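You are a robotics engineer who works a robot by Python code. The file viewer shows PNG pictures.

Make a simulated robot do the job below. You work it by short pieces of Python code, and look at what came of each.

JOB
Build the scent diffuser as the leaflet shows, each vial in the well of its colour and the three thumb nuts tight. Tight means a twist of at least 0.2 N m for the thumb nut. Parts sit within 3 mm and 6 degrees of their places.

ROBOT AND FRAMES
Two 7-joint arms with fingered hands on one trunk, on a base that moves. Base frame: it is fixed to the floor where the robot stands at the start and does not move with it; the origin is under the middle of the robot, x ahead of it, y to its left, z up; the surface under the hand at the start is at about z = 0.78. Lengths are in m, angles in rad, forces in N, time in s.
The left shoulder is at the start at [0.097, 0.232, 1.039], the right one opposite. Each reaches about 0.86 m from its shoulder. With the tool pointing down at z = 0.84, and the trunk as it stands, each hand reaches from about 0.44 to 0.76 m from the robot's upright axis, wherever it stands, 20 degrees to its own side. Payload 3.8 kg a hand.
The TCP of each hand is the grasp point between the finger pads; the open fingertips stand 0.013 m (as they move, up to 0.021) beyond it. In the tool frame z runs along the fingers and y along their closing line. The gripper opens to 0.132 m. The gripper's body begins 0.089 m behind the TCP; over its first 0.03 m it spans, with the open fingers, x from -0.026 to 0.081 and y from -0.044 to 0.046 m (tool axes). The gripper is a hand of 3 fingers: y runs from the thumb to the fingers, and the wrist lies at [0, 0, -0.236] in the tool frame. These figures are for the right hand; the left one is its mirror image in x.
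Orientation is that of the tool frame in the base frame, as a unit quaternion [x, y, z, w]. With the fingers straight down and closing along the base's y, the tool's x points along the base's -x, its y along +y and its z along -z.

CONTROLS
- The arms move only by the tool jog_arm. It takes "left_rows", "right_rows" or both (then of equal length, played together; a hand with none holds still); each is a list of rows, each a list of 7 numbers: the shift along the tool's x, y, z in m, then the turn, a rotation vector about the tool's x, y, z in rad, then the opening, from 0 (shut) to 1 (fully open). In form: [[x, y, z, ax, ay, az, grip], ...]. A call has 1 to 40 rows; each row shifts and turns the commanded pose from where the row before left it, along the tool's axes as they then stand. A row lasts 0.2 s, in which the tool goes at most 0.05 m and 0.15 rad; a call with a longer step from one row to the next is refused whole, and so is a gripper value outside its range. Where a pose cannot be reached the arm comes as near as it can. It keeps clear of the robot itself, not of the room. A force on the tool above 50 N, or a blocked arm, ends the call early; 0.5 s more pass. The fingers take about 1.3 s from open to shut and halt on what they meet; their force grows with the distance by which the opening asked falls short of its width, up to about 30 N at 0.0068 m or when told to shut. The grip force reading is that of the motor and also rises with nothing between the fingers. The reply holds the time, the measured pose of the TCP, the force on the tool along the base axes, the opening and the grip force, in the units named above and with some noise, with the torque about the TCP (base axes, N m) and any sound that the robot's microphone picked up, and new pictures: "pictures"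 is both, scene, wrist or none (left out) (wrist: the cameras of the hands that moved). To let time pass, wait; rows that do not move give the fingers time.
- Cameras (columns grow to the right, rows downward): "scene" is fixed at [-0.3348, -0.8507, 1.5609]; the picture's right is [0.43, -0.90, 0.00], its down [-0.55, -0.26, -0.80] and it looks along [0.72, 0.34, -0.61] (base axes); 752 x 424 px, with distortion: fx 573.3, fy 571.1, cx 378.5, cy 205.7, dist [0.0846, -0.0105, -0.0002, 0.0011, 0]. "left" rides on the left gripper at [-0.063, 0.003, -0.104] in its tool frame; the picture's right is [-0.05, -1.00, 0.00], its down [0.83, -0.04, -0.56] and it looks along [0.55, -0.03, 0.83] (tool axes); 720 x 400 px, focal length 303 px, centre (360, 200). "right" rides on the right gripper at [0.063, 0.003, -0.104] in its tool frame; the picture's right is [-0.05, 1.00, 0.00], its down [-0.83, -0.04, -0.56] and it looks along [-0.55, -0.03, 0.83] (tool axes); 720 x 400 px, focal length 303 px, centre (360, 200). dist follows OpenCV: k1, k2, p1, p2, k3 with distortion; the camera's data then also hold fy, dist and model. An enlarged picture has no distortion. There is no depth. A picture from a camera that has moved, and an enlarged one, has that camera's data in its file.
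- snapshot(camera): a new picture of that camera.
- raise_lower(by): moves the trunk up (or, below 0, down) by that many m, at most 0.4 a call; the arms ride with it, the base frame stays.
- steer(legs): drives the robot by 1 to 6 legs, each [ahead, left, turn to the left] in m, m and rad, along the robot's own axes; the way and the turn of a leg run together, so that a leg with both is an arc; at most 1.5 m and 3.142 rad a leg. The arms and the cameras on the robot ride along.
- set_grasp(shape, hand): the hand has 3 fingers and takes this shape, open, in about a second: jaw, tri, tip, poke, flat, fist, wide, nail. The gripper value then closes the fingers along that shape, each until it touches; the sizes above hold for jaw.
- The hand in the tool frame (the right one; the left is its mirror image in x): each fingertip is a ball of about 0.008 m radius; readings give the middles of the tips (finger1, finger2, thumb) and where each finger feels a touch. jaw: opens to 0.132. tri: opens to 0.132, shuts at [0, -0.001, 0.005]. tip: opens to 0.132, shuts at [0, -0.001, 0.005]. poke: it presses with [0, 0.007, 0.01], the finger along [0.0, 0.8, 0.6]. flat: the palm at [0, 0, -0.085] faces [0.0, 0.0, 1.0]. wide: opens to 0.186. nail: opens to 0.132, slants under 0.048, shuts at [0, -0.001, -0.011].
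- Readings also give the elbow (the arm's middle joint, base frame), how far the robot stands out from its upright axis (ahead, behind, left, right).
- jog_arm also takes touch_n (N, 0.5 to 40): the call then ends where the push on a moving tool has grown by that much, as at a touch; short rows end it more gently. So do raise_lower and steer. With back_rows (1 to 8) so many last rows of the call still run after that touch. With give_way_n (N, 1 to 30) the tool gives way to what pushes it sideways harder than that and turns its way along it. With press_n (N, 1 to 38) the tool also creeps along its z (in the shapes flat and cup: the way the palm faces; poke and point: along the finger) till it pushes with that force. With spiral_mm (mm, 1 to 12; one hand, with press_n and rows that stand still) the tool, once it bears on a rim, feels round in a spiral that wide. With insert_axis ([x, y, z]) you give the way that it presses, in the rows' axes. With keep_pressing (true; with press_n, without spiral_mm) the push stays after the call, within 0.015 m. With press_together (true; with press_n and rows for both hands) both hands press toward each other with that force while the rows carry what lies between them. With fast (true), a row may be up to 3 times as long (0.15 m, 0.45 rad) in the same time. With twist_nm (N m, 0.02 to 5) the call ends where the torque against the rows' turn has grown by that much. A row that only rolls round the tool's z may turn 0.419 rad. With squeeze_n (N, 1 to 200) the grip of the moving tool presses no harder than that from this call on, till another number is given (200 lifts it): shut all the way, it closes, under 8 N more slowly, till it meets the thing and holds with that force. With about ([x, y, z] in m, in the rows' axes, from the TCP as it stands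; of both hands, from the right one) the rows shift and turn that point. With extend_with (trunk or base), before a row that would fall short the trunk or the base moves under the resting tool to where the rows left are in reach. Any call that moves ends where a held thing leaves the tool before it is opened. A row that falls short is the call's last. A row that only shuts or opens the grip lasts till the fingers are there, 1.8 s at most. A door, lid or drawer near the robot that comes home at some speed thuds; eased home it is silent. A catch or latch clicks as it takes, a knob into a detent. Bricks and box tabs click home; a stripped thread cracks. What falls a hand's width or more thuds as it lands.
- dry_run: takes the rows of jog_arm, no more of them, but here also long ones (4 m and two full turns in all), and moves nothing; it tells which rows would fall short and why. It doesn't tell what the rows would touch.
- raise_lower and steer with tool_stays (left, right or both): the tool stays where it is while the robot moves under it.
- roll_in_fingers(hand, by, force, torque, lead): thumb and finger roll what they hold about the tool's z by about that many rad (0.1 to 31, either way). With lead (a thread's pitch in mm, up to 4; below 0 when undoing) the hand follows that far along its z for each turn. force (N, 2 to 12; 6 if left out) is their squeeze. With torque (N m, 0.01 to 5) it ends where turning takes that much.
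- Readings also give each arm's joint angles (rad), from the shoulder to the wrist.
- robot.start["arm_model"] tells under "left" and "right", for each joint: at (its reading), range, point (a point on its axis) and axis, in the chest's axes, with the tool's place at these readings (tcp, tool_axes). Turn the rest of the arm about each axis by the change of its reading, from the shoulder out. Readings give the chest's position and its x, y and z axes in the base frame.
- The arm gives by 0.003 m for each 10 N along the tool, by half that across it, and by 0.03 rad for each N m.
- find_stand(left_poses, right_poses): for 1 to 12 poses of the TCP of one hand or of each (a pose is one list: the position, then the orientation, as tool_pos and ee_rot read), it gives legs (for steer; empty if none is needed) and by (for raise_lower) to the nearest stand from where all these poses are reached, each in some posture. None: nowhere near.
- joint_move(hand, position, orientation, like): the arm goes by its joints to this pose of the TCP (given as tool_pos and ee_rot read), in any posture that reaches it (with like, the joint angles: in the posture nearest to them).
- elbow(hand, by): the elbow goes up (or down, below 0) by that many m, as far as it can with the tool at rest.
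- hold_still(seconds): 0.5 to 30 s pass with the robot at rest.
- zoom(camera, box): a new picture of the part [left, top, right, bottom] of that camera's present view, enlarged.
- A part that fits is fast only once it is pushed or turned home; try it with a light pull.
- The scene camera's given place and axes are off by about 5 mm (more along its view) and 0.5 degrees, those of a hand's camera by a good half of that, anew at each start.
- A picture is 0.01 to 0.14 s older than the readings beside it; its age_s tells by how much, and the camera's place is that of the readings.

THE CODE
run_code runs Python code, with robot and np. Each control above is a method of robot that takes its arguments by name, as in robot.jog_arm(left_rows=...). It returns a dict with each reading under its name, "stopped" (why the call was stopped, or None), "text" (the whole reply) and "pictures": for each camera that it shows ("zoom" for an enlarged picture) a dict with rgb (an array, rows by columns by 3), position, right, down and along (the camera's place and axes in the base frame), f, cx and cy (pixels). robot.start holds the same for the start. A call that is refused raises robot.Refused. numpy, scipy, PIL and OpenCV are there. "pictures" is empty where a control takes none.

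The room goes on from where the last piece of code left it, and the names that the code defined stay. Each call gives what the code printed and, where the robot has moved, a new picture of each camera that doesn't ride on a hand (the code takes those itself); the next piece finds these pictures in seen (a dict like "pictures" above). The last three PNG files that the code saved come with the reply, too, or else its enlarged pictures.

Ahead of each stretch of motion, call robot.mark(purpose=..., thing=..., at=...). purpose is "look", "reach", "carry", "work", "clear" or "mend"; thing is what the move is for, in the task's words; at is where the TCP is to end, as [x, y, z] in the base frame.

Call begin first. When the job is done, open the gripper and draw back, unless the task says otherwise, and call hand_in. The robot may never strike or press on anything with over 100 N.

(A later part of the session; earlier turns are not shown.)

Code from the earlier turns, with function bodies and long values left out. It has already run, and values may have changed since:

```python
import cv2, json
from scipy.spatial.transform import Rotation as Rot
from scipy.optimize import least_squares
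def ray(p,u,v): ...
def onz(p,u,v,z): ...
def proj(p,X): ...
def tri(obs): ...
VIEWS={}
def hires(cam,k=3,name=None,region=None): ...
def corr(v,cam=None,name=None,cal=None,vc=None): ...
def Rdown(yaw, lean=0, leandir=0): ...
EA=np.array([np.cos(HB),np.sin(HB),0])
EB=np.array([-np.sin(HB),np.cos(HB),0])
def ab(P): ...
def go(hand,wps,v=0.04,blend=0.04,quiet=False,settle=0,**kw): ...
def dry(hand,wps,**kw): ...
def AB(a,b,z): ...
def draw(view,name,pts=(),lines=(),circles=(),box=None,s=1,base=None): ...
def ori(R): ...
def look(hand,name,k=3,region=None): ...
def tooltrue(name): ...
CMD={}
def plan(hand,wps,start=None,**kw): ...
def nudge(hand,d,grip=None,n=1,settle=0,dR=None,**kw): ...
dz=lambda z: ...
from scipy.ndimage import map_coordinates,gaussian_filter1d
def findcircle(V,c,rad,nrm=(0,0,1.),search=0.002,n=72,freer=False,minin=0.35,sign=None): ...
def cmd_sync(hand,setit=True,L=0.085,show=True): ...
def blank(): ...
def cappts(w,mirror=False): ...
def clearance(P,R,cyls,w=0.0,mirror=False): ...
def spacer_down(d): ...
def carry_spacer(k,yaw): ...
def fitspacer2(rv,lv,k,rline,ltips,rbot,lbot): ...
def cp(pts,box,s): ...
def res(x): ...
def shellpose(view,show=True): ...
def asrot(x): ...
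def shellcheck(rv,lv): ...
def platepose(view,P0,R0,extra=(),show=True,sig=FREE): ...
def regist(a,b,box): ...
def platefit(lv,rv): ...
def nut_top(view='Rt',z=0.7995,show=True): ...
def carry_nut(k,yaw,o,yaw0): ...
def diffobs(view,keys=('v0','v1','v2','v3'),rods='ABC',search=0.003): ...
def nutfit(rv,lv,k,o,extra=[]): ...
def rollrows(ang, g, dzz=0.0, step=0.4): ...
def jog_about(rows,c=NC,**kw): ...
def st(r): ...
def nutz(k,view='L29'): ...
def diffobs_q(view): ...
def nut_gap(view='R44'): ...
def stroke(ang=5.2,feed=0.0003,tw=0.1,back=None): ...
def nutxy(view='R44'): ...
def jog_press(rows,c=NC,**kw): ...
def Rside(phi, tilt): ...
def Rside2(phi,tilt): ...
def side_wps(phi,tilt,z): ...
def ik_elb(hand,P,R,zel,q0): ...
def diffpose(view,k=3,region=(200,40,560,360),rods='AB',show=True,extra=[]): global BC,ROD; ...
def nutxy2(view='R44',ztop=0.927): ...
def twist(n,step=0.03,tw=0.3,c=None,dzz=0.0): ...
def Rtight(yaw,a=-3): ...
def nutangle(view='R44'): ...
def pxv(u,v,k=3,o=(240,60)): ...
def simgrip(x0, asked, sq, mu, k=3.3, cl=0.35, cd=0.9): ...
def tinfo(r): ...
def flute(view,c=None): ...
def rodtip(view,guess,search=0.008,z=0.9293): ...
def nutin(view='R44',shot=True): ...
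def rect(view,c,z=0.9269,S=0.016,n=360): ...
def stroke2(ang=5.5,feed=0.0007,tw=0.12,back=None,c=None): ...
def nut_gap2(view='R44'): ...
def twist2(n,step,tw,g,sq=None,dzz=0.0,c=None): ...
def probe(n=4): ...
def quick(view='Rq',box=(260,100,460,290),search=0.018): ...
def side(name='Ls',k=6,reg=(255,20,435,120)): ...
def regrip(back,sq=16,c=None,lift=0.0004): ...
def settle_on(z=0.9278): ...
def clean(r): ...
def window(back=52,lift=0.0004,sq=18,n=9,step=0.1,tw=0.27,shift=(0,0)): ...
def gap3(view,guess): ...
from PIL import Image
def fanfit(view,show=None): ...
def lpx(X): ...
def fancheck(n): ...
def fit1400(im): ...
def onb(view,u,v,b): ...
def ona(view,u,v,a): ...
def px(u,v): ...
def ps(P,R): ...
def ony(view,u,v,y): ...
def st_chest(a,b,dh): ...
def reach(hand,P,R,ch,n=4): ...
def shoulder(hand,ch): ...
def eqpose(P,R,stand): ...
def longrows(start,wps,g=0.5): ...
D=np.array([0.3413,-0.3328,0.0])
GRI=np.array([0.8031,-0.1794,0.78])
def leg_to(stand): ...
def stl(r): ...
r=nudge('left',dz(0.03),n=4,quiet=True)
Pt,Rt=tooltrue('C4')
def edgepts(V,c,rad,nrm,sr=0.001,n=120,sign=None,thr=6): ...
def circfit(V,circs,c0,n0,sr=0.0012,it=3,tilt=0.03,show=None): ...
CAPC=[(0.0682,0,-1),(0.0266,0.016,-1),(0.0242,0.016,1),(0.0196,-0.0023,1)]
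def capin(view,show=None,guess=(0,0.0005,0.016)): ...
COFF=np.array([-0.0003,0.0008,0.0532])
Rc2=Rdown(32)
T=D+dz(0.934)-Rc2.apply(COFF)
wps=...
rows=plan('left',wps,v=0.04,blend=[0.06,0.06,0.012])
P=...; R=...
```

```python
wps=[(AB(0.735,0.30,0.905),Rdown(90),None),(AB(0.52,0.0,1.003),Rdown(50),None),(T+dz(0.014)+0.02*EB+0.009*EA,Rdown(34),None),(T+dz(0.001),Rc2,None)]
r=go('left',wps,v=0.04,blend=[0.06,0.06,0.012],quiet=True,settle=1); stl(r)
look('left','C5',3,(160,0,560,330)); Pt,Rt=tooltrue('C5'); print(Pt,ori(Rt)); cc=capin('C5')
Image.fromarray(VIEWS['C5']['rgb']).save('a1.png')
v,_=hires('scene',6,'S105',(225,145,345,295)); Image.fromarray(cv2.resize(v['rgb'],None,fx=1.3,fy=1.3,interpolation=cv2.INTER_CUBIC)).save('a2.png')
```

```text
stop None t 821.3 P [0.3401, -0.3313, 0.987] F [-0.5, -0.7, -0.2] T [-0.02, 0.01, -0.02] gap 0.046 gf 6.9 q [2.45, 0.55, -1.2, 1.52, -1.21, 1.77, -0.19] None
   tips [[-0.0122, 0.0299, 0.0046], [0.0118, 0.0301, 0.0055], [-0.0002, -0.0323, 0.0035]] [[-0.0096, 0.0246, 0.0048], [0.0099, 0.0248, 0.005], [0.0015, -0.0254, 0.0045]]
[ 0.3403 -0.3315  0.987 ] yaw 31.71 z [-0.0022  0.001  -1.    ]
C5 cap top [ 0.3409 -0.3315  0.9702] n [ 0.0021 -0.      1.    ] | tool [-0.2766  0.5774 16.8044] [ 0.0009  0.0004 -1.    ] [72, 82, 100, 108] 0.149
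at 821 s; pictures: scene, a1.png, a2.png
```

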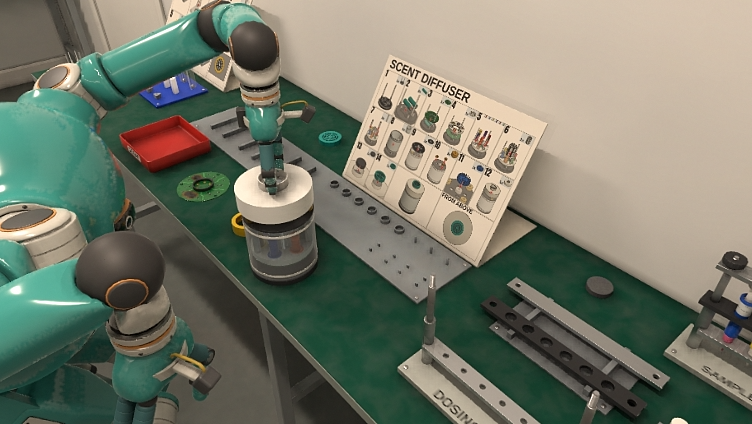

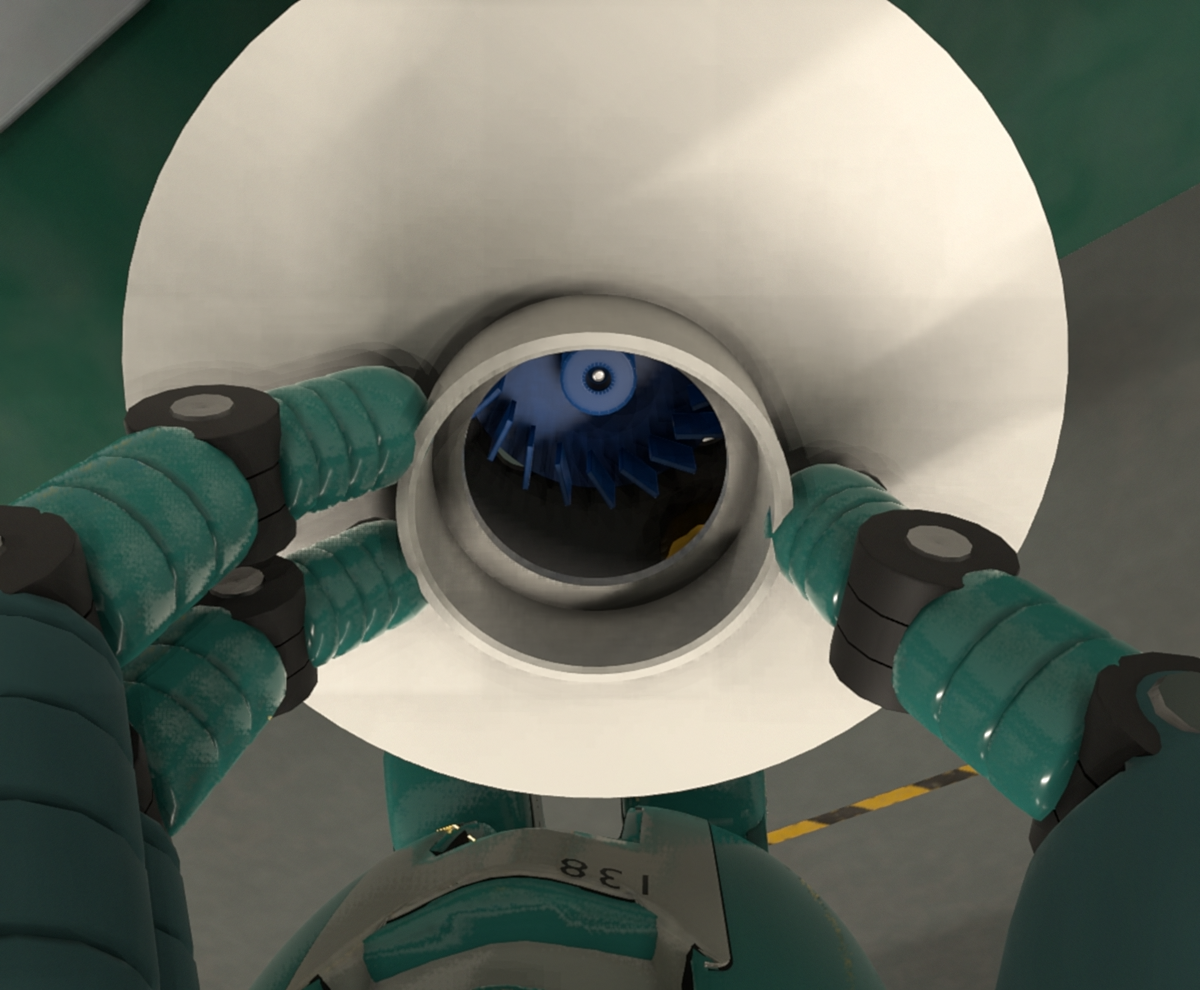

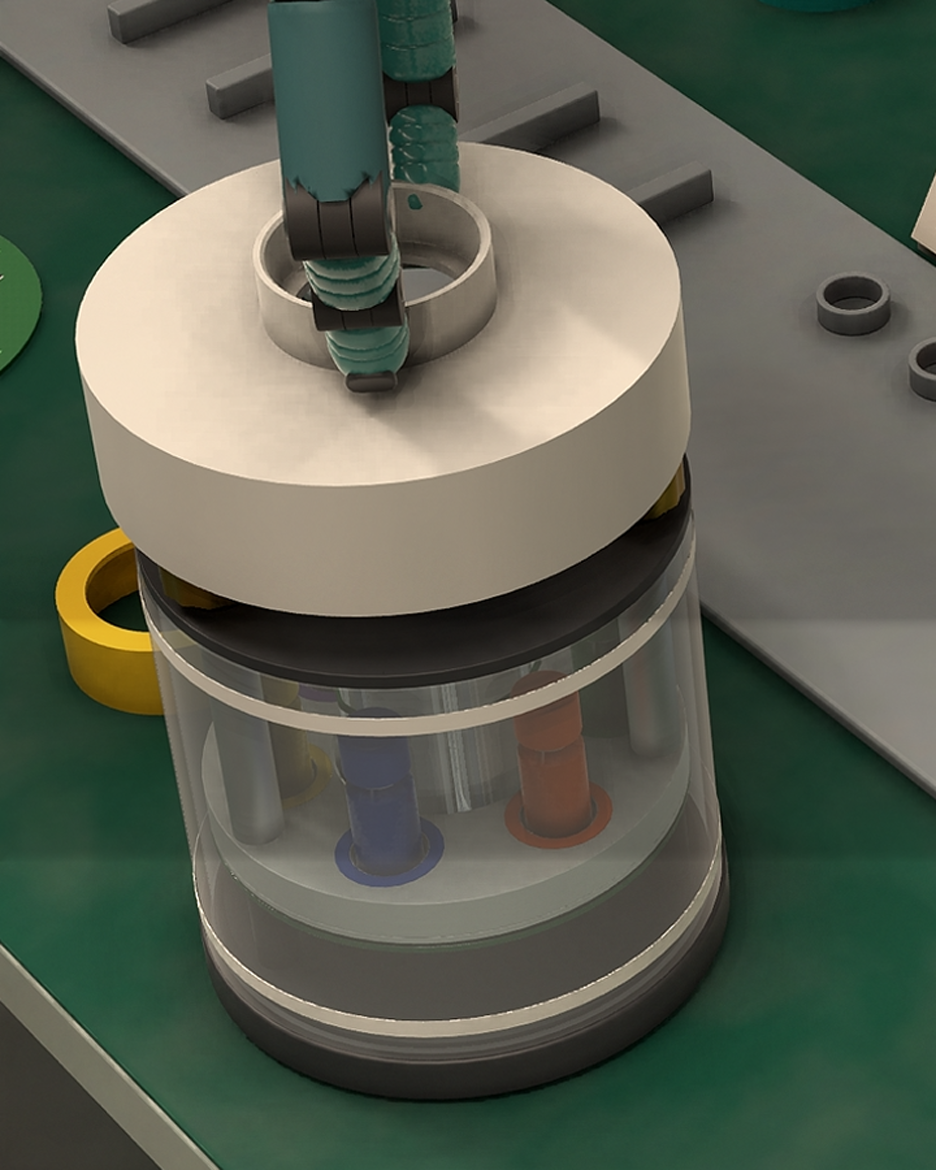

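```python
def capcheck(n,sn,zh=0.9326):
    look('left',n,3,(160,0,560,330)); Pt,Rt=tooltrue(n); c,nr,ct,nt=capin(n); V=corr(n)
    h=findcircle(V,D+dz(zh),0.00626,search=0.004,minin=0.3); bot=c-nr*0.0365
    print('TCP',Pt,ori(Rt),'hub',h); d=bot-h[0]; print('bottom z %.4f'%bot[2],'cap-hub mm',(d[:2]*1000).round(2),'along32 %.2f along122 %.2f'%(1000*(d[0]*.848+d[1]*.53),1000*(-d[0]*.53+d[1]*.848)))
    v,_=hires('scene',6,sn,(225,145,345,295)); Vs=corr(sn)
    f=findcircle(Vs,c*[1,1,1],0.0682,search=0.003,n=144,minin=0.3); ds=f[0]-np.array([0.3421,-0.3317,0]); print('scene',f,'along37 %.2f along127 %.2f'%(1000*(ds[0]*.793+ds[1]*.609),1000*(-ds[0]*.609+ds[1]*.793)))
    Image.fromarray(VIEWS[n]['rgb']).save('a1.png'); Image.fromarray(cv2.resize(v['rgb'],None,fx=1.3,fy=1.3,interpolation=cv2.INTER_CUBIC)).save('a2.png')
    return d
d=capcheck('C5','S105'); print(CMD['left'][0]); blank()
```

```text
C5 cap top [ 0.3409 -0.3315  0.9702] n [ 0.0022 -0.      1.    ] | tool [-0.2768  0.5794 16.8085] [ 0.0009  0.0005 -1.    ] [72, 82, 101, 105] 0.145
TCP [ 0.3403 -0.3315  0.987 ] yaw 31.71 z [-0.0022  0.001  -1.    ] hub (array([ 0.3405, -0.3323,  0.9326]), 0.00626, np.float64(0.5555555555555556))
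bottom z 0.9337 cap-hub mm [0.3  0.85] along32 0.70 along122 0.56
scene (array([ 0.3406, -0.3307,  0.9702]), 0.0682, np.float64(0.7083333333333334)) along37 -0.54 along127 1.70
[ 0.3405 -0.333   0.9882]
at 821 s; pictures: a1.png, a2.png, z0.png
```

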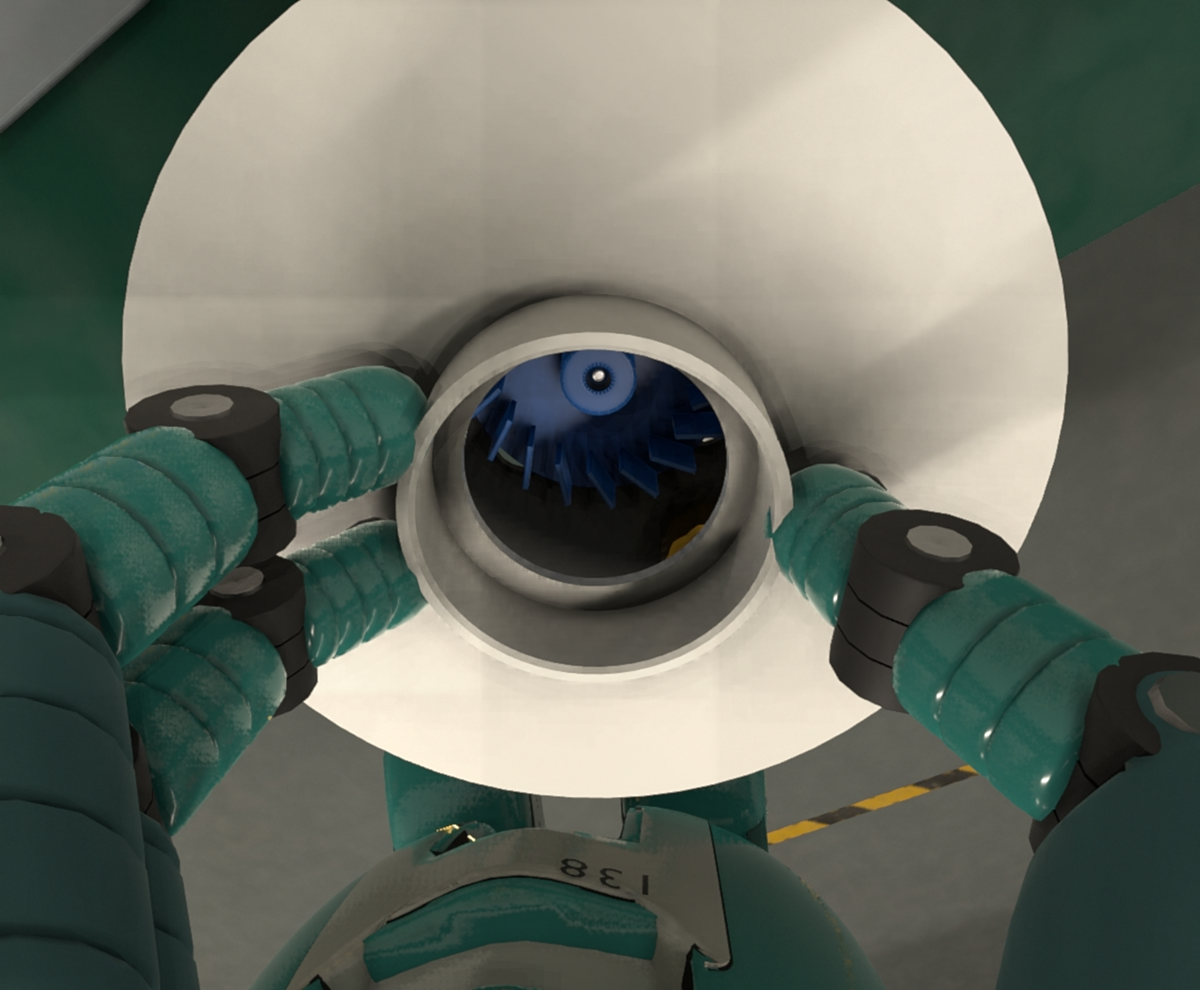

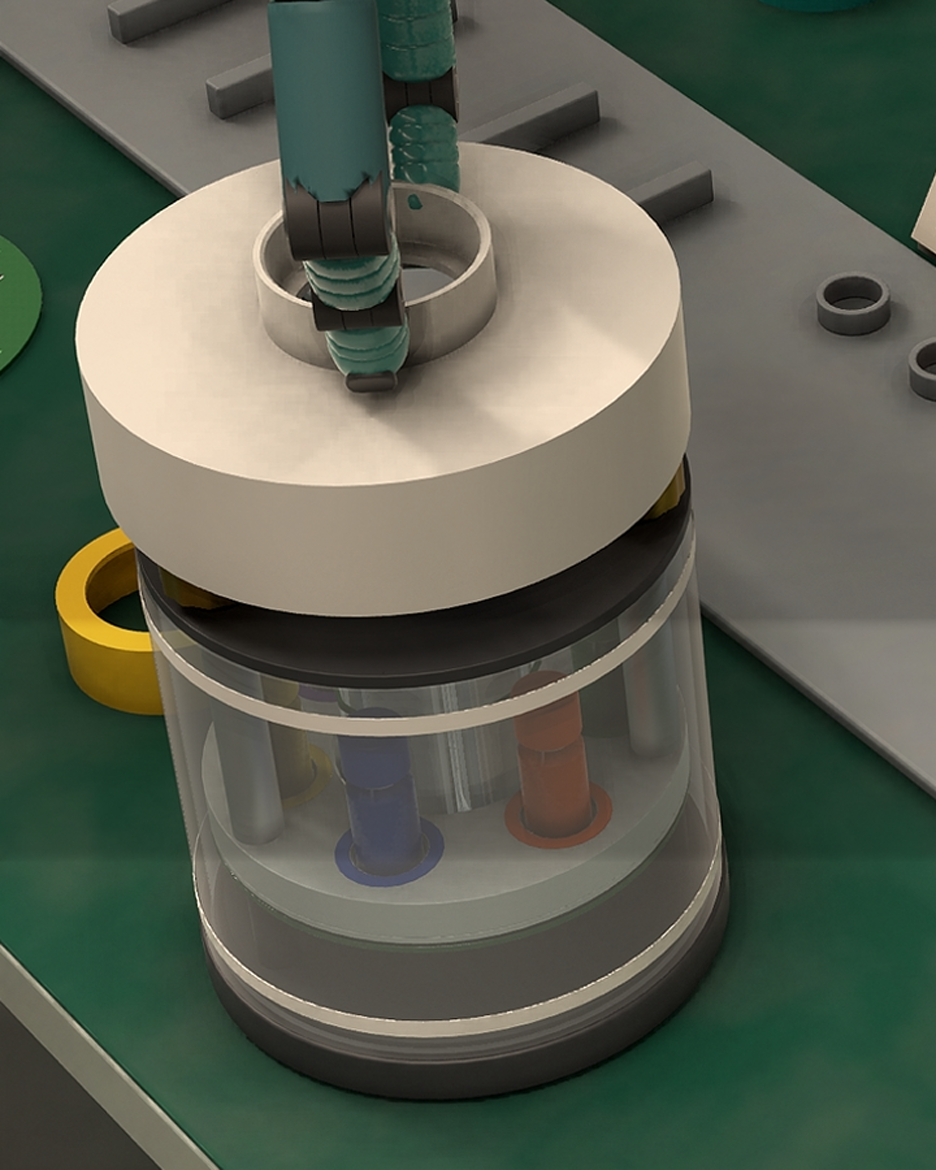

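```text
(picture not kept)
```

```python
r=nudge('left',np.array([0,-0.0002,-0.018]),n=5,settle=1,quiet=True,touch_n=4); stl(r)
d=capcheck('C6','S106'); print(CMD['left'][0])
```

```text
stop None t 822.7 P [0.3401, -0.3322, 0.9688] F [0.2, 0.0, -1.1] T [0.01, 0.01, -0.05] gap 0.046 gf 7.7 q [2.42, 0.55, -1.21, 1.55, -1.23, 1.74, -0.18] None
   tips [[-0.0122, 0.0299, 0.0046], [0.0118, 0.0301, 0.0055], [-0.0002, -0.0323, 0.0035]] [[-0.01, 0.0243, 0.0044], [0.0102, 0.024, 0.0048], [0.0015, -0.0261, 0.0043]]
C6 cap top [ 0.3407 -0.3318  0.9522] n [0.0016 0.0007 1.    ] | tool [-0.2705  0.5679 16.7917] [ 0.0016  0.0002 -1.    ] [72, 84, 103, 110] 0.125
TCP [ 0.3401 -0.3319  0.969 ] yaw 31.72 z [-0.0022  0.0008 -1.    ] hub (array([ 0.3414, -0.3324,  0.9326]), 0.00626, np.float64(1.0))
bottom z 0.9157 cap-hub mm [-0.73  0.57] along32 -0.32 along122 0.87
scene (array([ 0.3401, -0.3314,  0.9522]), 0.0682, np.float64(0.7986111111111112)) along37 -1.39 along127 1.47
[ 0.3405 -0.3332  0.9702]
at 823 s; pictures: scene, a1.png, a2.png
```

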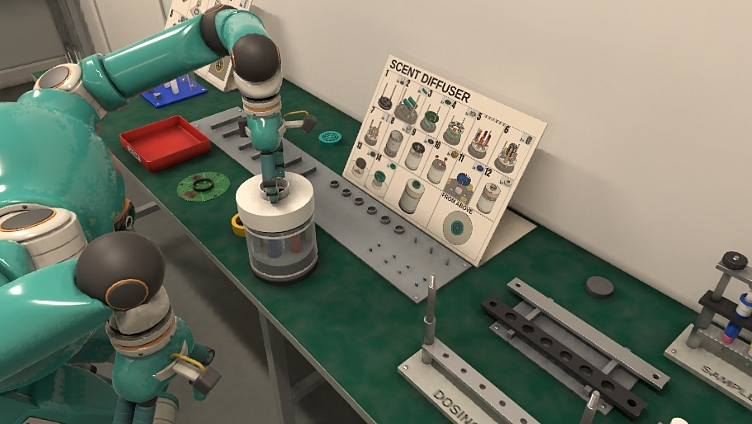

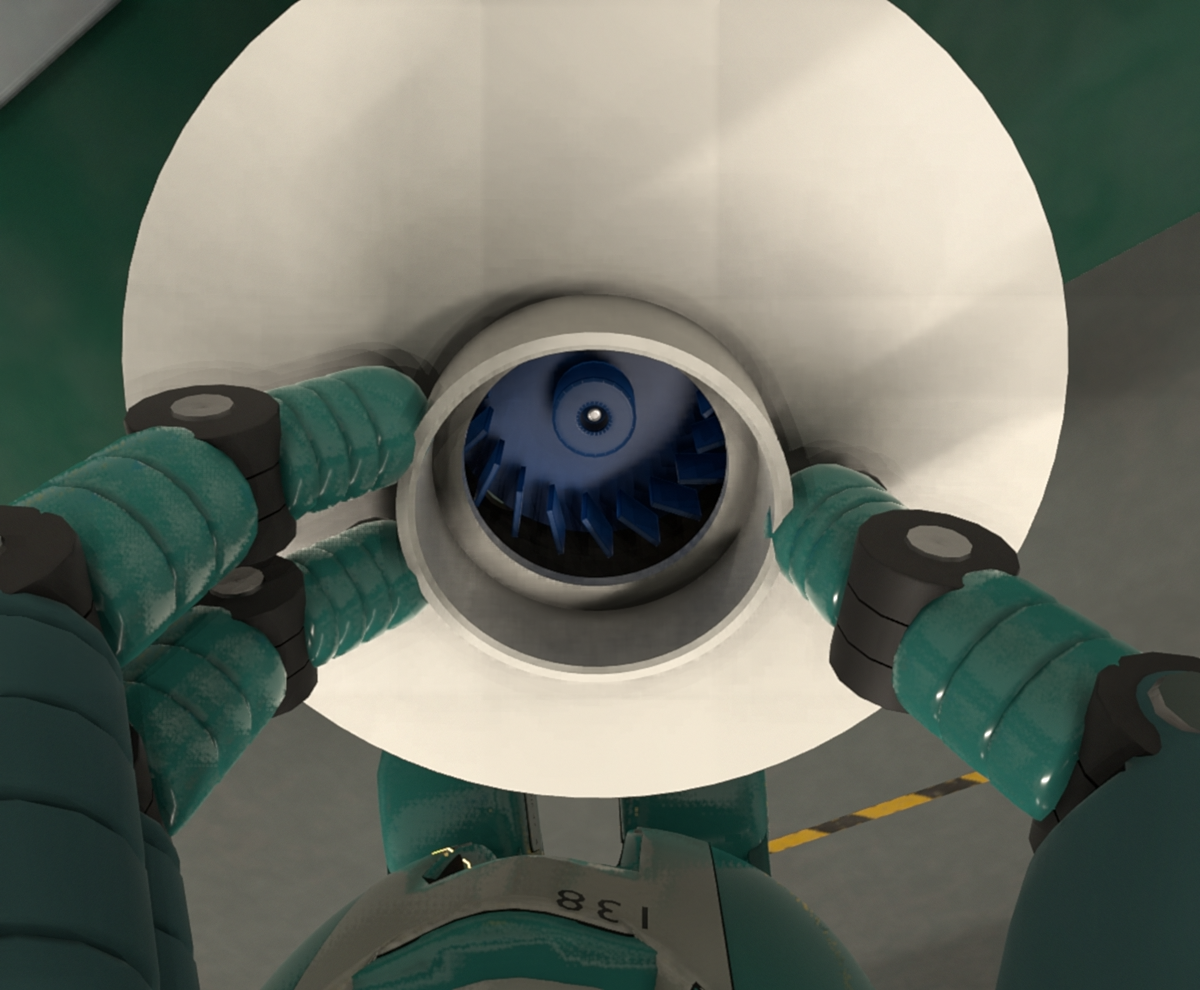

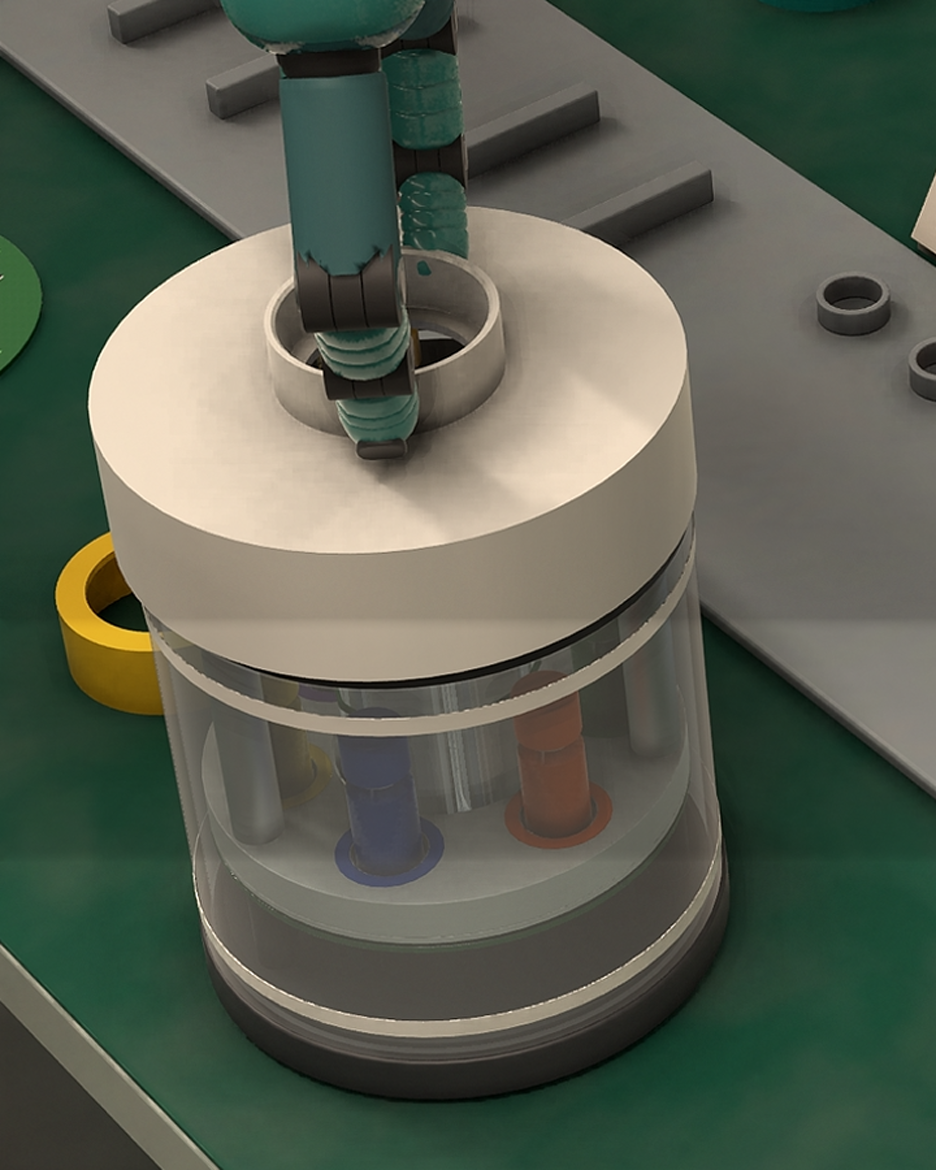

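```python
r=nudge('left',np.array([0.001,-0.0008,-0.001]),n=1,quiet=True)
r=nudge('left',np.array([0,0,-0.012]),n=8,settle=1,quiet=True,touch_n=4); stl(r)
d=capcheck('C7','S107'); print(CMD['left'][0])
```

```text
stop stopped in row 9 (left hand): the force on the tool changed by as much as was asked; the commanded pose now lies on the row's line, as far along as the tool got t 825.7 P [0.3403, -0.3322, 0.9592] F [0.8, 0.0, 2.0] T [0.01, -0.06, -0.02] gap 0.0455 gf 7.9 q [2.41, 0.55, -1.22, 1.56, -1.25, 1.73, -0.17] snap
   tips [[-0.0116, 0.0315, 0.0047], [0.0118, 0.0301, 0.0055], [-0.0002, -0.0323, 0.0035]] [[-0.0097, 0.0254, 0.0048], [0.01, 0.0246, 0.0052], [0.0014, -0.0259, 0.0036]]
C7 cap top [ 0.3413 -0.3322  0.9428] n [-0.0028  0.0032  1.    ] | tool [-0.2476  0.743  16.3474] [ 0.0038 -0.0022 -1.    ] [73, 94, 101, 114] 0.143
TCP [ 0.3406 -0.3324  0.9592] yaw 31.69 z [-0.001  -0.0011 -1.    ] hub (array([ 0.3408, -0.3316,  0.9326]), 0.00626, np.float64(1.0))
bottom z 0.9063 cap-hub mm [ 0.61 -0.79] along32 0.10 along122 -0.99
scene (array([ 0.3409, -0.3327,  0.9428]), 0.0682, np.float64(0.8611111111111112)) along37 -1.61 along127 -0.06
[ 0.3406 -0.3324  0.9592]
at 826 s; pictures: scene, a1.png, a2.png
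```

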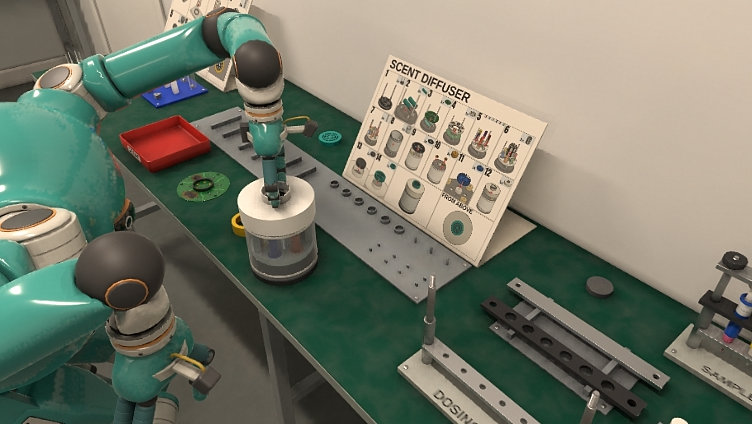

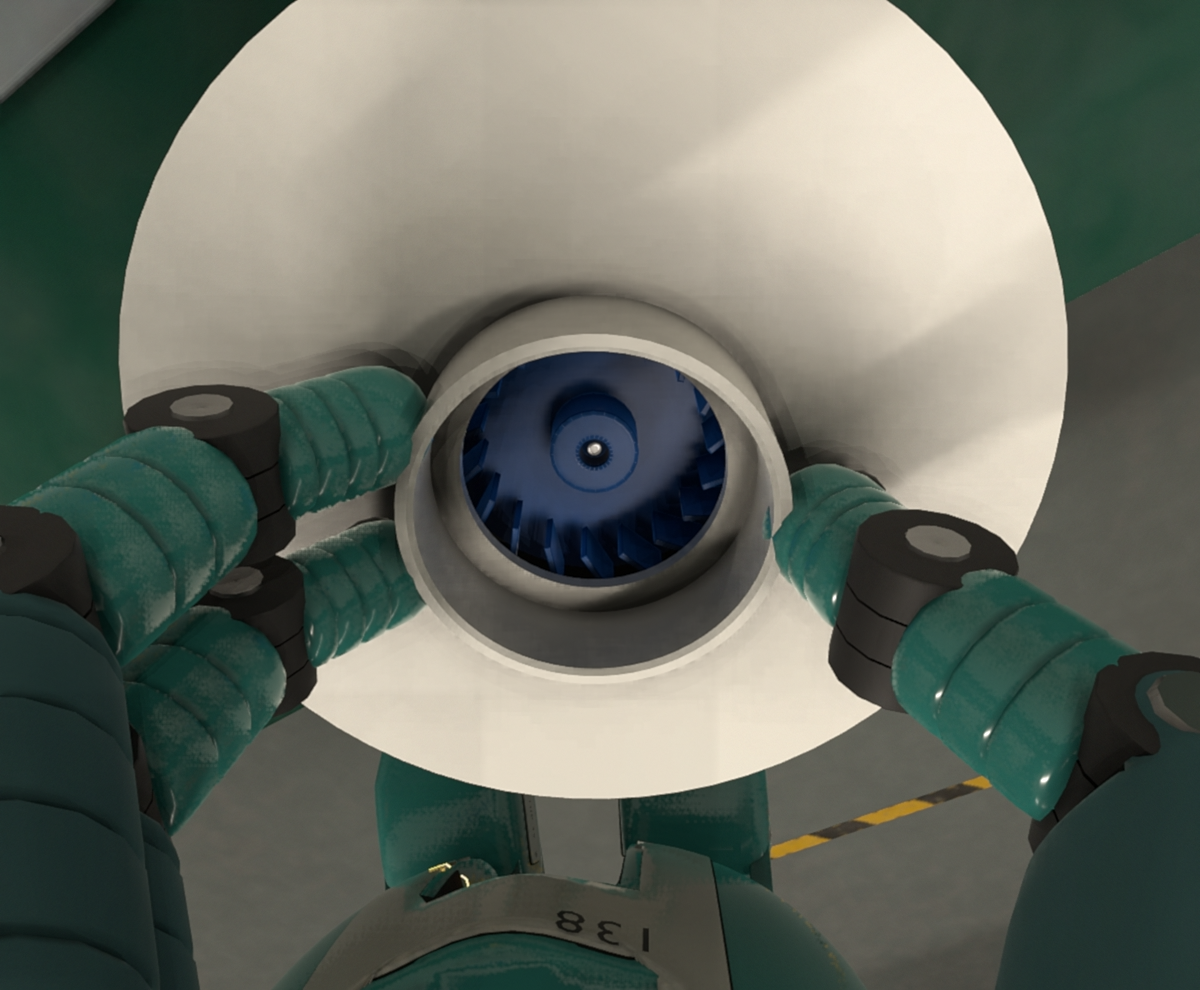

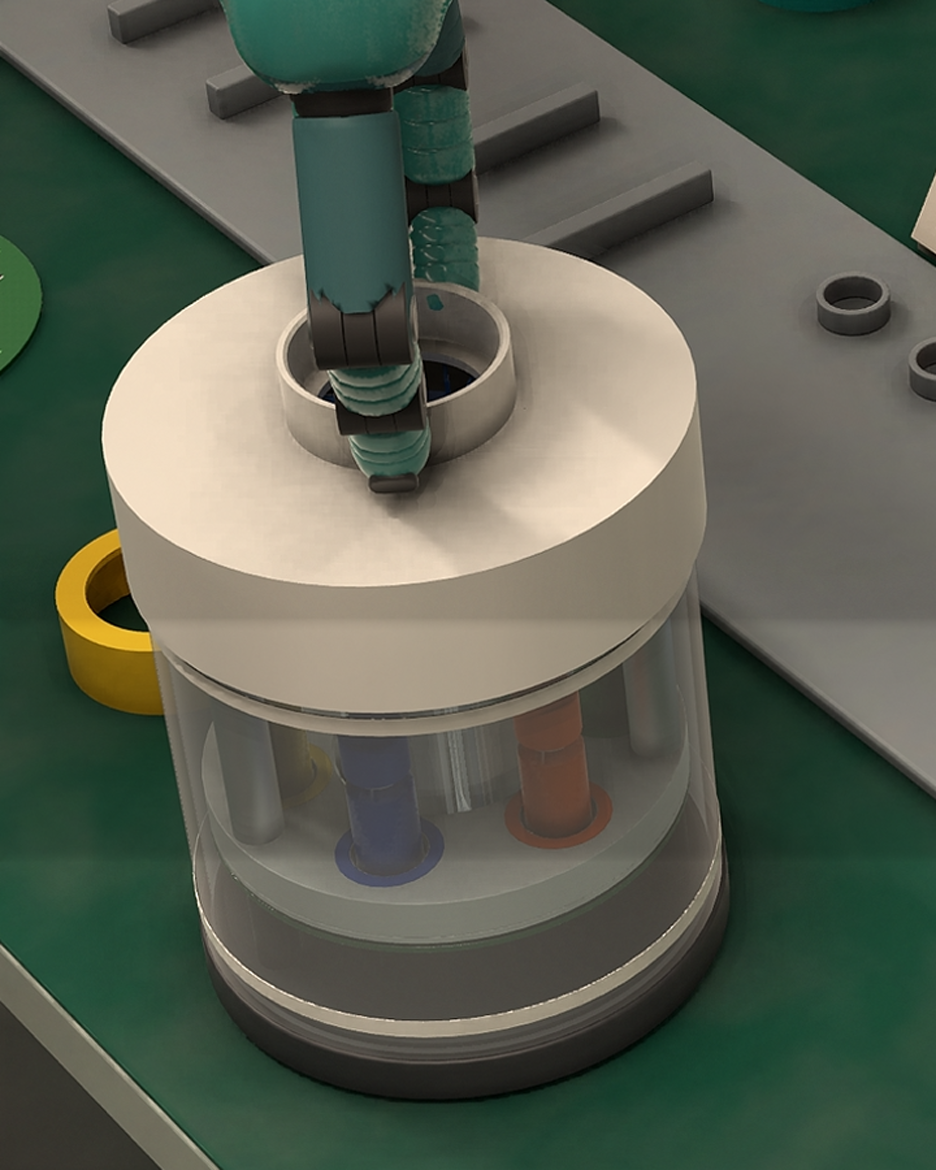

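```python
robot.mark(purpose='clear',thing='cap',at=[0.341,-0.332,0.99])
r=nudge('left',np.zeros(3),grip=0.064/0.186,n=1,quiet=True); stl(r)
cmd_sync('left')
P0_=CMD['left'][0]; Rg=Rdown(112)
wps=[(P0_+dz(0.036),Rdown(34),0.070/0.186),(AB(0.56,0.0,0.985),Rdown(65),0.076/0.186),(GRI+dz(0.10)-0.02*EA,Rg,None),(GRI+dz(0.06),Rg,None)]
dry('left',wps,v=0.04,blend=[0.012,0.06,0.02])
rows=plan('left',wps,v=0.04,blend=[0.012,0.06,0.02]); P,R=CMD['left']
for i,row in enumerate(rows):
    P=P+R.apply(row[:3]); R=R*Rot.from_rotvec(row[3:6]); X,Rr=cappts(0.03,True); W=P+R.apply(X)
    print(i,ab(P).round(3),round(P[2],3),'diff %.3f'%clearance(P,R,[(D[0],D[1],0.959,0.0266),(D[0],D[1],0.943,0.068)],0.025,True),'wall %.3f'%(0.92-(W@EA+Rr).max()),'min b %.3f'%((W@EB-Rr).min()))
blank()
```

```text
stop None t 826.8 P [0.34, -0.334, 0.9585] F [-0.5, -0.2, 0.8] T [-0.01, 0.02, 0.01] gap 0.0632 gf 0.0 q [2.4, 0.55, -1.22, 1.56, -1.25, 1.73, -0.17] None
   tips [[-0.0126, 0.0388, 0.0044], [0.0126, 0.0398, 0.0046], [0.0, -0.0414, 0.0044]] None
cmd [ 0.3411 -0.3329  0.9576] yaw 31.77 z [-0.002  -0.0015 -1.    ] n 13 res 0.37 | was [ 0.3406 -0.3324  0.9592] yaw 31.69 z [-0.001  -0.0011 -1.    ]
17 every row is in reach
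left fingertips at the last pose, as now bent (base frame): [[0.799, -0.139, 0.835], [0.777, -0.147, 0.835], [0.818, -0.217, 0.836]]
0 [ 0.446 -0.169] 0.971 diff 0.007 wall 0.399 min b -0.238
1 [ 0.452 -0.16 ] 0.993 diff 0.022 wall 0.391 min b -0.231
2 [ 0.474 -0.128] 0.992 diff 0.020 wall 0.366 min b -0.202
3 [ 0.495 -0.095] 0.99 diff 0.027 wall 0.342 min b -0.172
4 [ 0.517 -0.063] 0.988 diff 0.039 wall 0.318 min b -0.142
5 [ 0.54  -0.031] 0.986 diff 0.066 wall 0.295 min b -0.111
6 [ 0.565 -0.002] 0.98 diff 0.100 wall 0.270 min b -0.082
7 [0.594 0.023] 0.969 diff 0.134 wall 0.242 min b -0.057
8 [0.624 0.044] 0.956 diff 0.169 wall 0.213 min b -0.035
9 [0.654 0.064] 0.942 diff 0.207 wall 0.186 min b -0.013
10 [0.684 0.085] 0.928 diff 0.248 wall 0.158 min b 0.010
11 [0.714 0.105] 0.914 diff 0.290 wall 0.132 min b 0.034
12 [0.745 0.126] 0.9 diff 0.328 wall 0.106 min b 0.059
13 [0.774 0.146] 0.886 diff 0.363 wall 0.081 min b 0.083
14 [0.795 0.156] 0.866 diff 0.382 wall 0.063 min b 0.095
15 [0.804 0.156] 0.848 diff 0.387 wall 0.054 min b 0.095
16 [0.808 0.156] 0.84 diff 0.390 wall 0.050 min b 0.095
at 827 s; pictures: scene, z0.png
```

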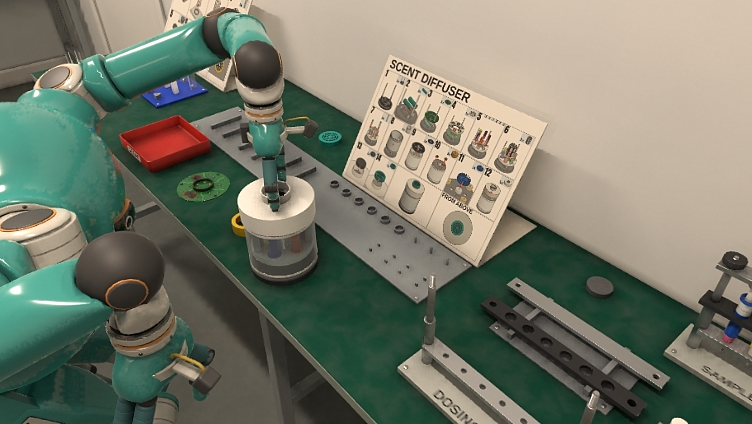

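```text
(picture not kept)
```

```python
robot.mark(purpose='reach',thing='grille',at=[0.803,-0.179,0.7965])
wps=[(P0_+dz(0.038),Rdown(34),0.070/0.186,0.016),(AB(0.56,0.0,0.985),Rdown(65),0.076/0.186),(GRI+dz(0.10)-0.02*EA,Rg,None),(GRI+dz(0.06),Rg,None)]
r=go('left',wps,v=0.04,blend=[0.012,0.06,0.02],quiet=True,settle=1); stl(r)
look('left','G1',5,(270,40,470,220)); Pt,Rt=tooltrue('G1'); print(Pt,ori(Rt)); V=corr('G1')
for z in (0.791,0.792,0.793): print(z,findcircle(V,GRI*[1,1,0]+dz(z),0.0293,search=0.004,n=144,freer=True))
Image.fromarray(VIEWS['G1']['rgb']).save('a1.png')
v,_=hires('scene',6,'S108',(225,145,345,295)); Image.fromarray(cv2.resize(v['rgb'],None,fx=1.3,fy=1.3,interpolation=cv2.INTER_CUBIC)).save('a2.png')
Vs=corr('S108'); print(circfit(Vs,CAPC[:3],D+dz(0.943),[0,0,1.],sr=0.002))
```

```text
stop None t 830.8 P [0.8008, -0.18, 0.8403] F [0.1, -0.1, 0.4] T [-0.02, -0.02, 0.0] gap 0.075 gf 0.1 q [2.01, 1.27, -1.39, 1.2, -1.41, 1.56, 0.02] None
   tips [[-0.012, 0.0453, 0.0044], [0.0122, 0.0455, 0.0045], [0.0005, -0.0471, 0.0033]] None
[ 0.8005 -0.1796  0.8404] yaw 111.76 z [-0.0007  0.0034 -1.    ]
0.791 (array([ 0.7996, -0.1795,  0.791 ]), np.float64(0.028459838838281945), np.float64(0.4097222222222222))
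0.792 (array([ 0.8002, -0.1795,  0.792 ]), np.float64(0.028382863052753365), np.float64(0.4236111111111111))
0.793 (array([ 0.8007, -0.1785,  0.793 ]), np.float64(0.028801251559038947), np.float64(0.3888888888888889))
(array([ 0.3426, -0.3313,  0.9411]), array([ 0.0008, -0.0004,  1.    ]), [120, 85, 120], 0.12722497228905005)
at 831 s; pictures: scene, a1.png, a2.png
```

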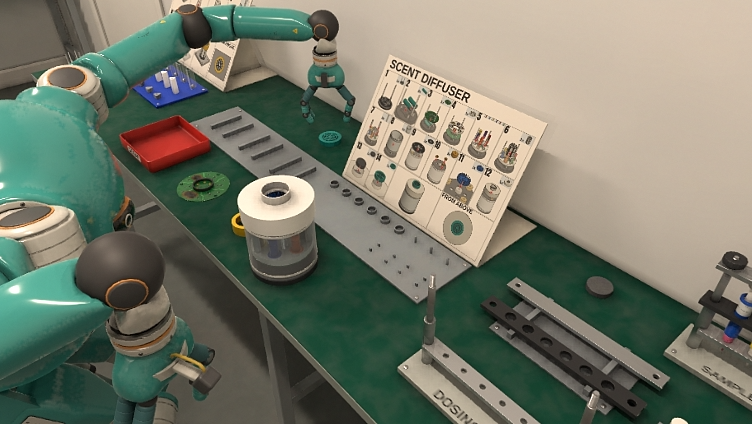

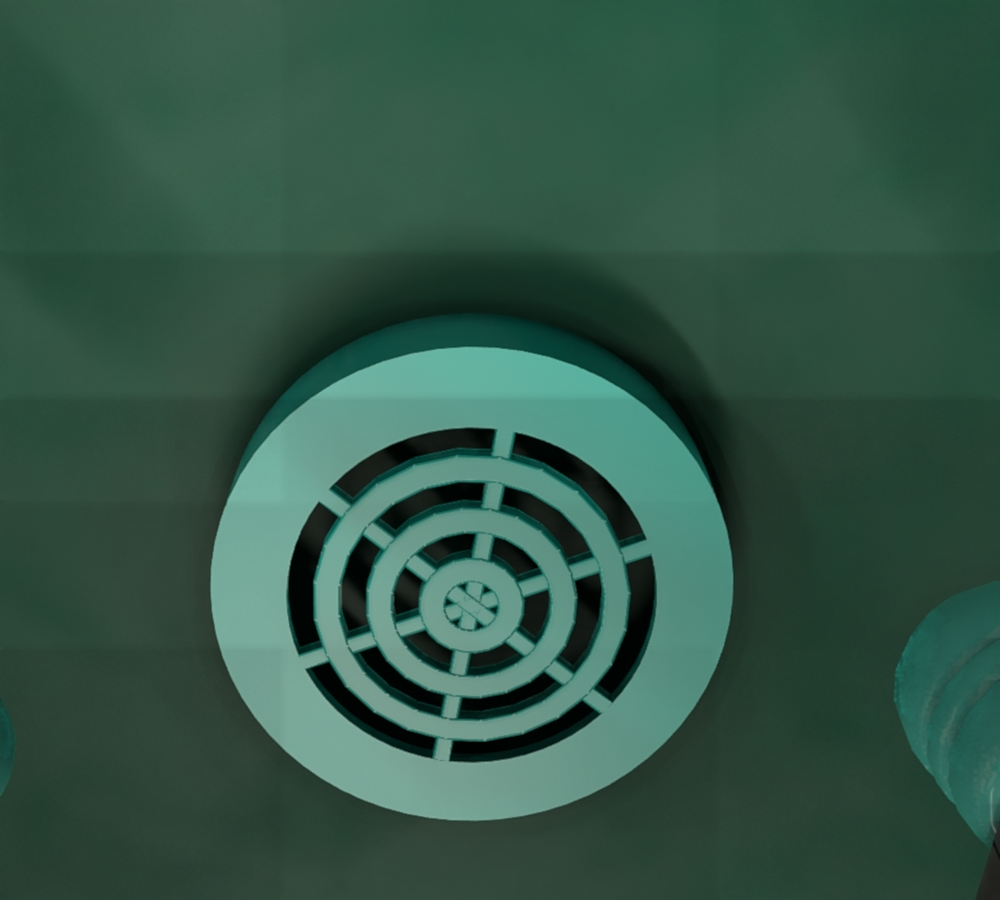

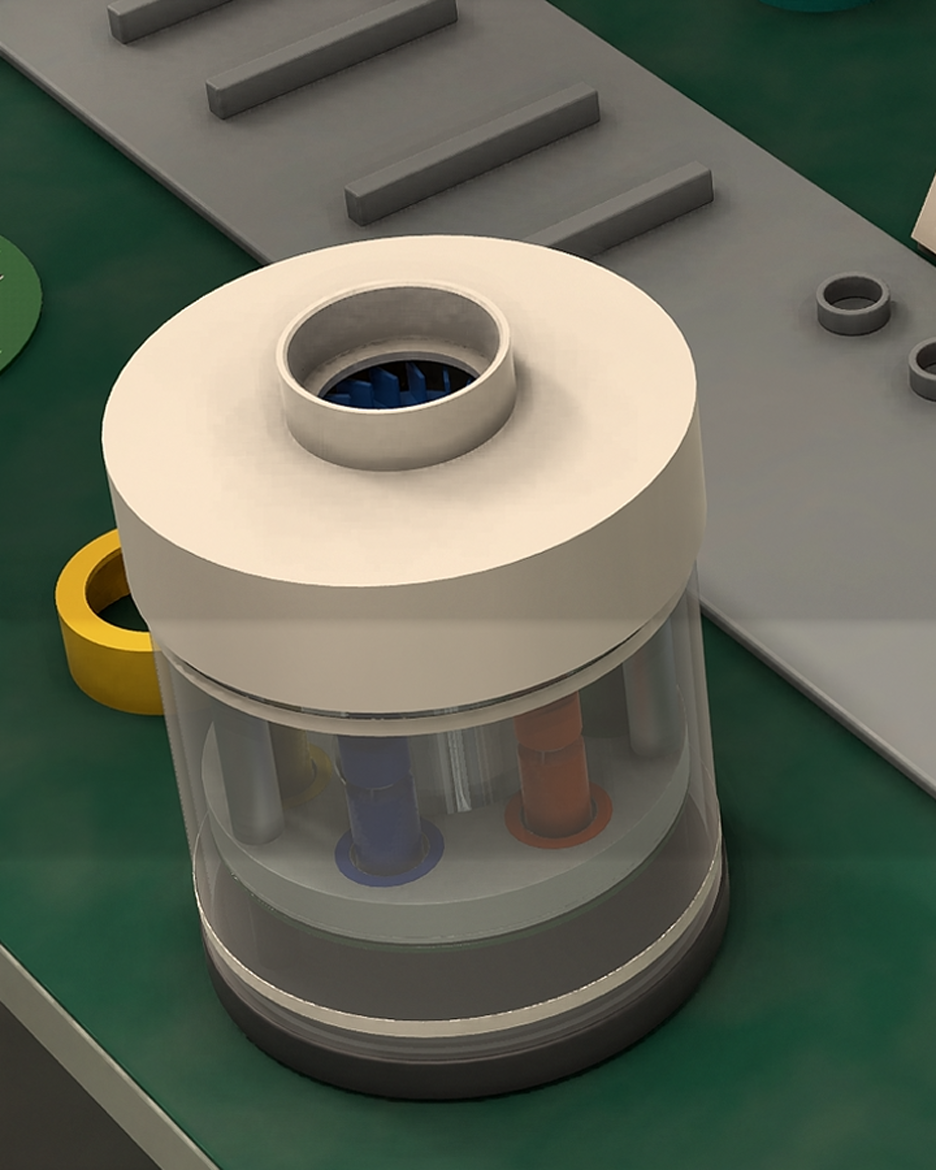

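```python
V=corr('G1')
for z in (0.791,0.792,0.793,0.794):
    g=onz(V,471,606,z); print(z,g,findcircle(V,g,0.0293,search=0.0015,n=144,freer=True,sign=-1),findcircle(V,g,0.0205,search=0.0015,n=144,freer=True,sign=1))
print('bottom',onz(V,471,314,0.78),'top edge',[onz(V,471,347,z) for z in (0.791,0.792,0.793)])
Vs=corr('S103'); X,e=tri([(V,471,606),(Vs,1140/2,740/2)]); print(X,e)
blank()
```

```text
0.791 [ 0.7858 -0.1891  0.791 ] (array([ 0.7858, -0.1891,  0.791 ]), np.float64(0.02973143093220277), np.float64(1.0)) (array([ 0.7858, -0.1891,  0.791 ]), np.float64(0.021069202453098027), np.float64(0.9166666666666666))
0.792 [ 0.7862 -0.1889  0.792 ] (array([ 0.7862, -0.1889,  0.792 ]), np.float64(0.02954116777420034), np.float64(1.0)) (array([ 0.7862, -0.1889,  0.792 ]), np.float64(0.020934504419366517), np.float64(0.9166666666666666))
0.793 [ 0.7866 -0.1887  0.793 ] (array([ 0.7867, -0.1887,  0.793 ]), np.float64(0.029351619899075046), np.float64(1.0)) (array([ 0.7867, -0.1887,  0.793 ]), np.float64(0.020800419861603133), np.float64(0.9166666666666666))
0.794 [ 0.7871 -0.1885  0.794 ] (array([ 0.7871, -0.1885,  0.794 ]), np.float64(0.029161418508553385), np.float64(1.0)) (array([ 0.7871, -0.1885,  0.794 ]), np.float64(0.02066550575035431), np.float64(0.9166666666666666))
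bottom [ 0.8129 -0.1764  0.78  ] top edge [array([ 0.8126, -0.1765,  0.791 ]), array([ 0.8129, -0.1763,  0.792 ]), array([ 0.8131, -0.1762,  0.793 ])]
[ 0.7859 -0.189   0.7915] [0.0, 0.0]
at 831 s; pictures: z0.png
```

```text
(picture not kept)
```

```python
GRI=np.array([0.7862,-0.1889,0.792])
T=np.array([*GRI[:2],0.797])-Rg.apply([0,0.0008,0]); print(T)
robot.mark(purpose='reach',thing='grille',at=[float(v) for v in T])
r=go('left',[(T+dz(0.022),Rg,None),(T+dz(0.007),Rg,None)],v=0.016,blend=0.01,quiet=True); stl(r)
r=nudge('left',dz(-0.007),n=2,settle=1,quiet=True,touch_n=4); stl(r)
look('left','G2',4,(240,80,480,280)); Pt,Rt=tooltrue('G2'); print(Pt,ori(Rt)); V=corr('G2')
f=findcircle(V,GRI,0.0295,search=0.002,n=144,freer=True,sign=-1); print(f,Rt.inv().apply(f[0]-Pt)*1000)
Image.fromarray(VIEWS['G2']['rgb']).save('a1.png')
```

```text
[ 0.7865 -0.1896  0.797 ]
stop None t 832.1 P [0.7856, -0.1876, 0.8044] F [-0.9, 0.0, 0.6] T [-0.02, 0.0, 0.03] gap 0.075 gf 0.1 q [1.95, 1.26, -1.4, 1.27, -1.43, 1.49, 0.09] None
   tips [[-0.012, 0.0453, 0.0044], [0.0122, 0.0455, 0.0045], [0.0005, -0.0471, 0.0033]] None
stop None t 832.8 P [0.7865, -0.1898, 0.7969] F [-0.7, -0.7, 0.4] T [-0.01, 0.02, 0.0] gap 0.075 gf 0.2 q [1.94, 1.25, -1.4, 1.27, -1.44, 1.48, 0.09] None
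   tips [[-0.012, 0.0453, 0.0044], [0.0122, 0.0455, 0.0045], [0.0005, -0.0471, 0.0033]] None
[ 0.7857 -0.1889  0.7967] yaw 111.76 z [-0.0003  0.0013 -1.    ]
(array([ 0.787 , -0.1891,  0.792 ]), np.float64(0.029383370244652714), np.float64(1.0)) [-1.1509 -0.7737  4.7411]
at 833 s; pictures: scene, a1.png
```

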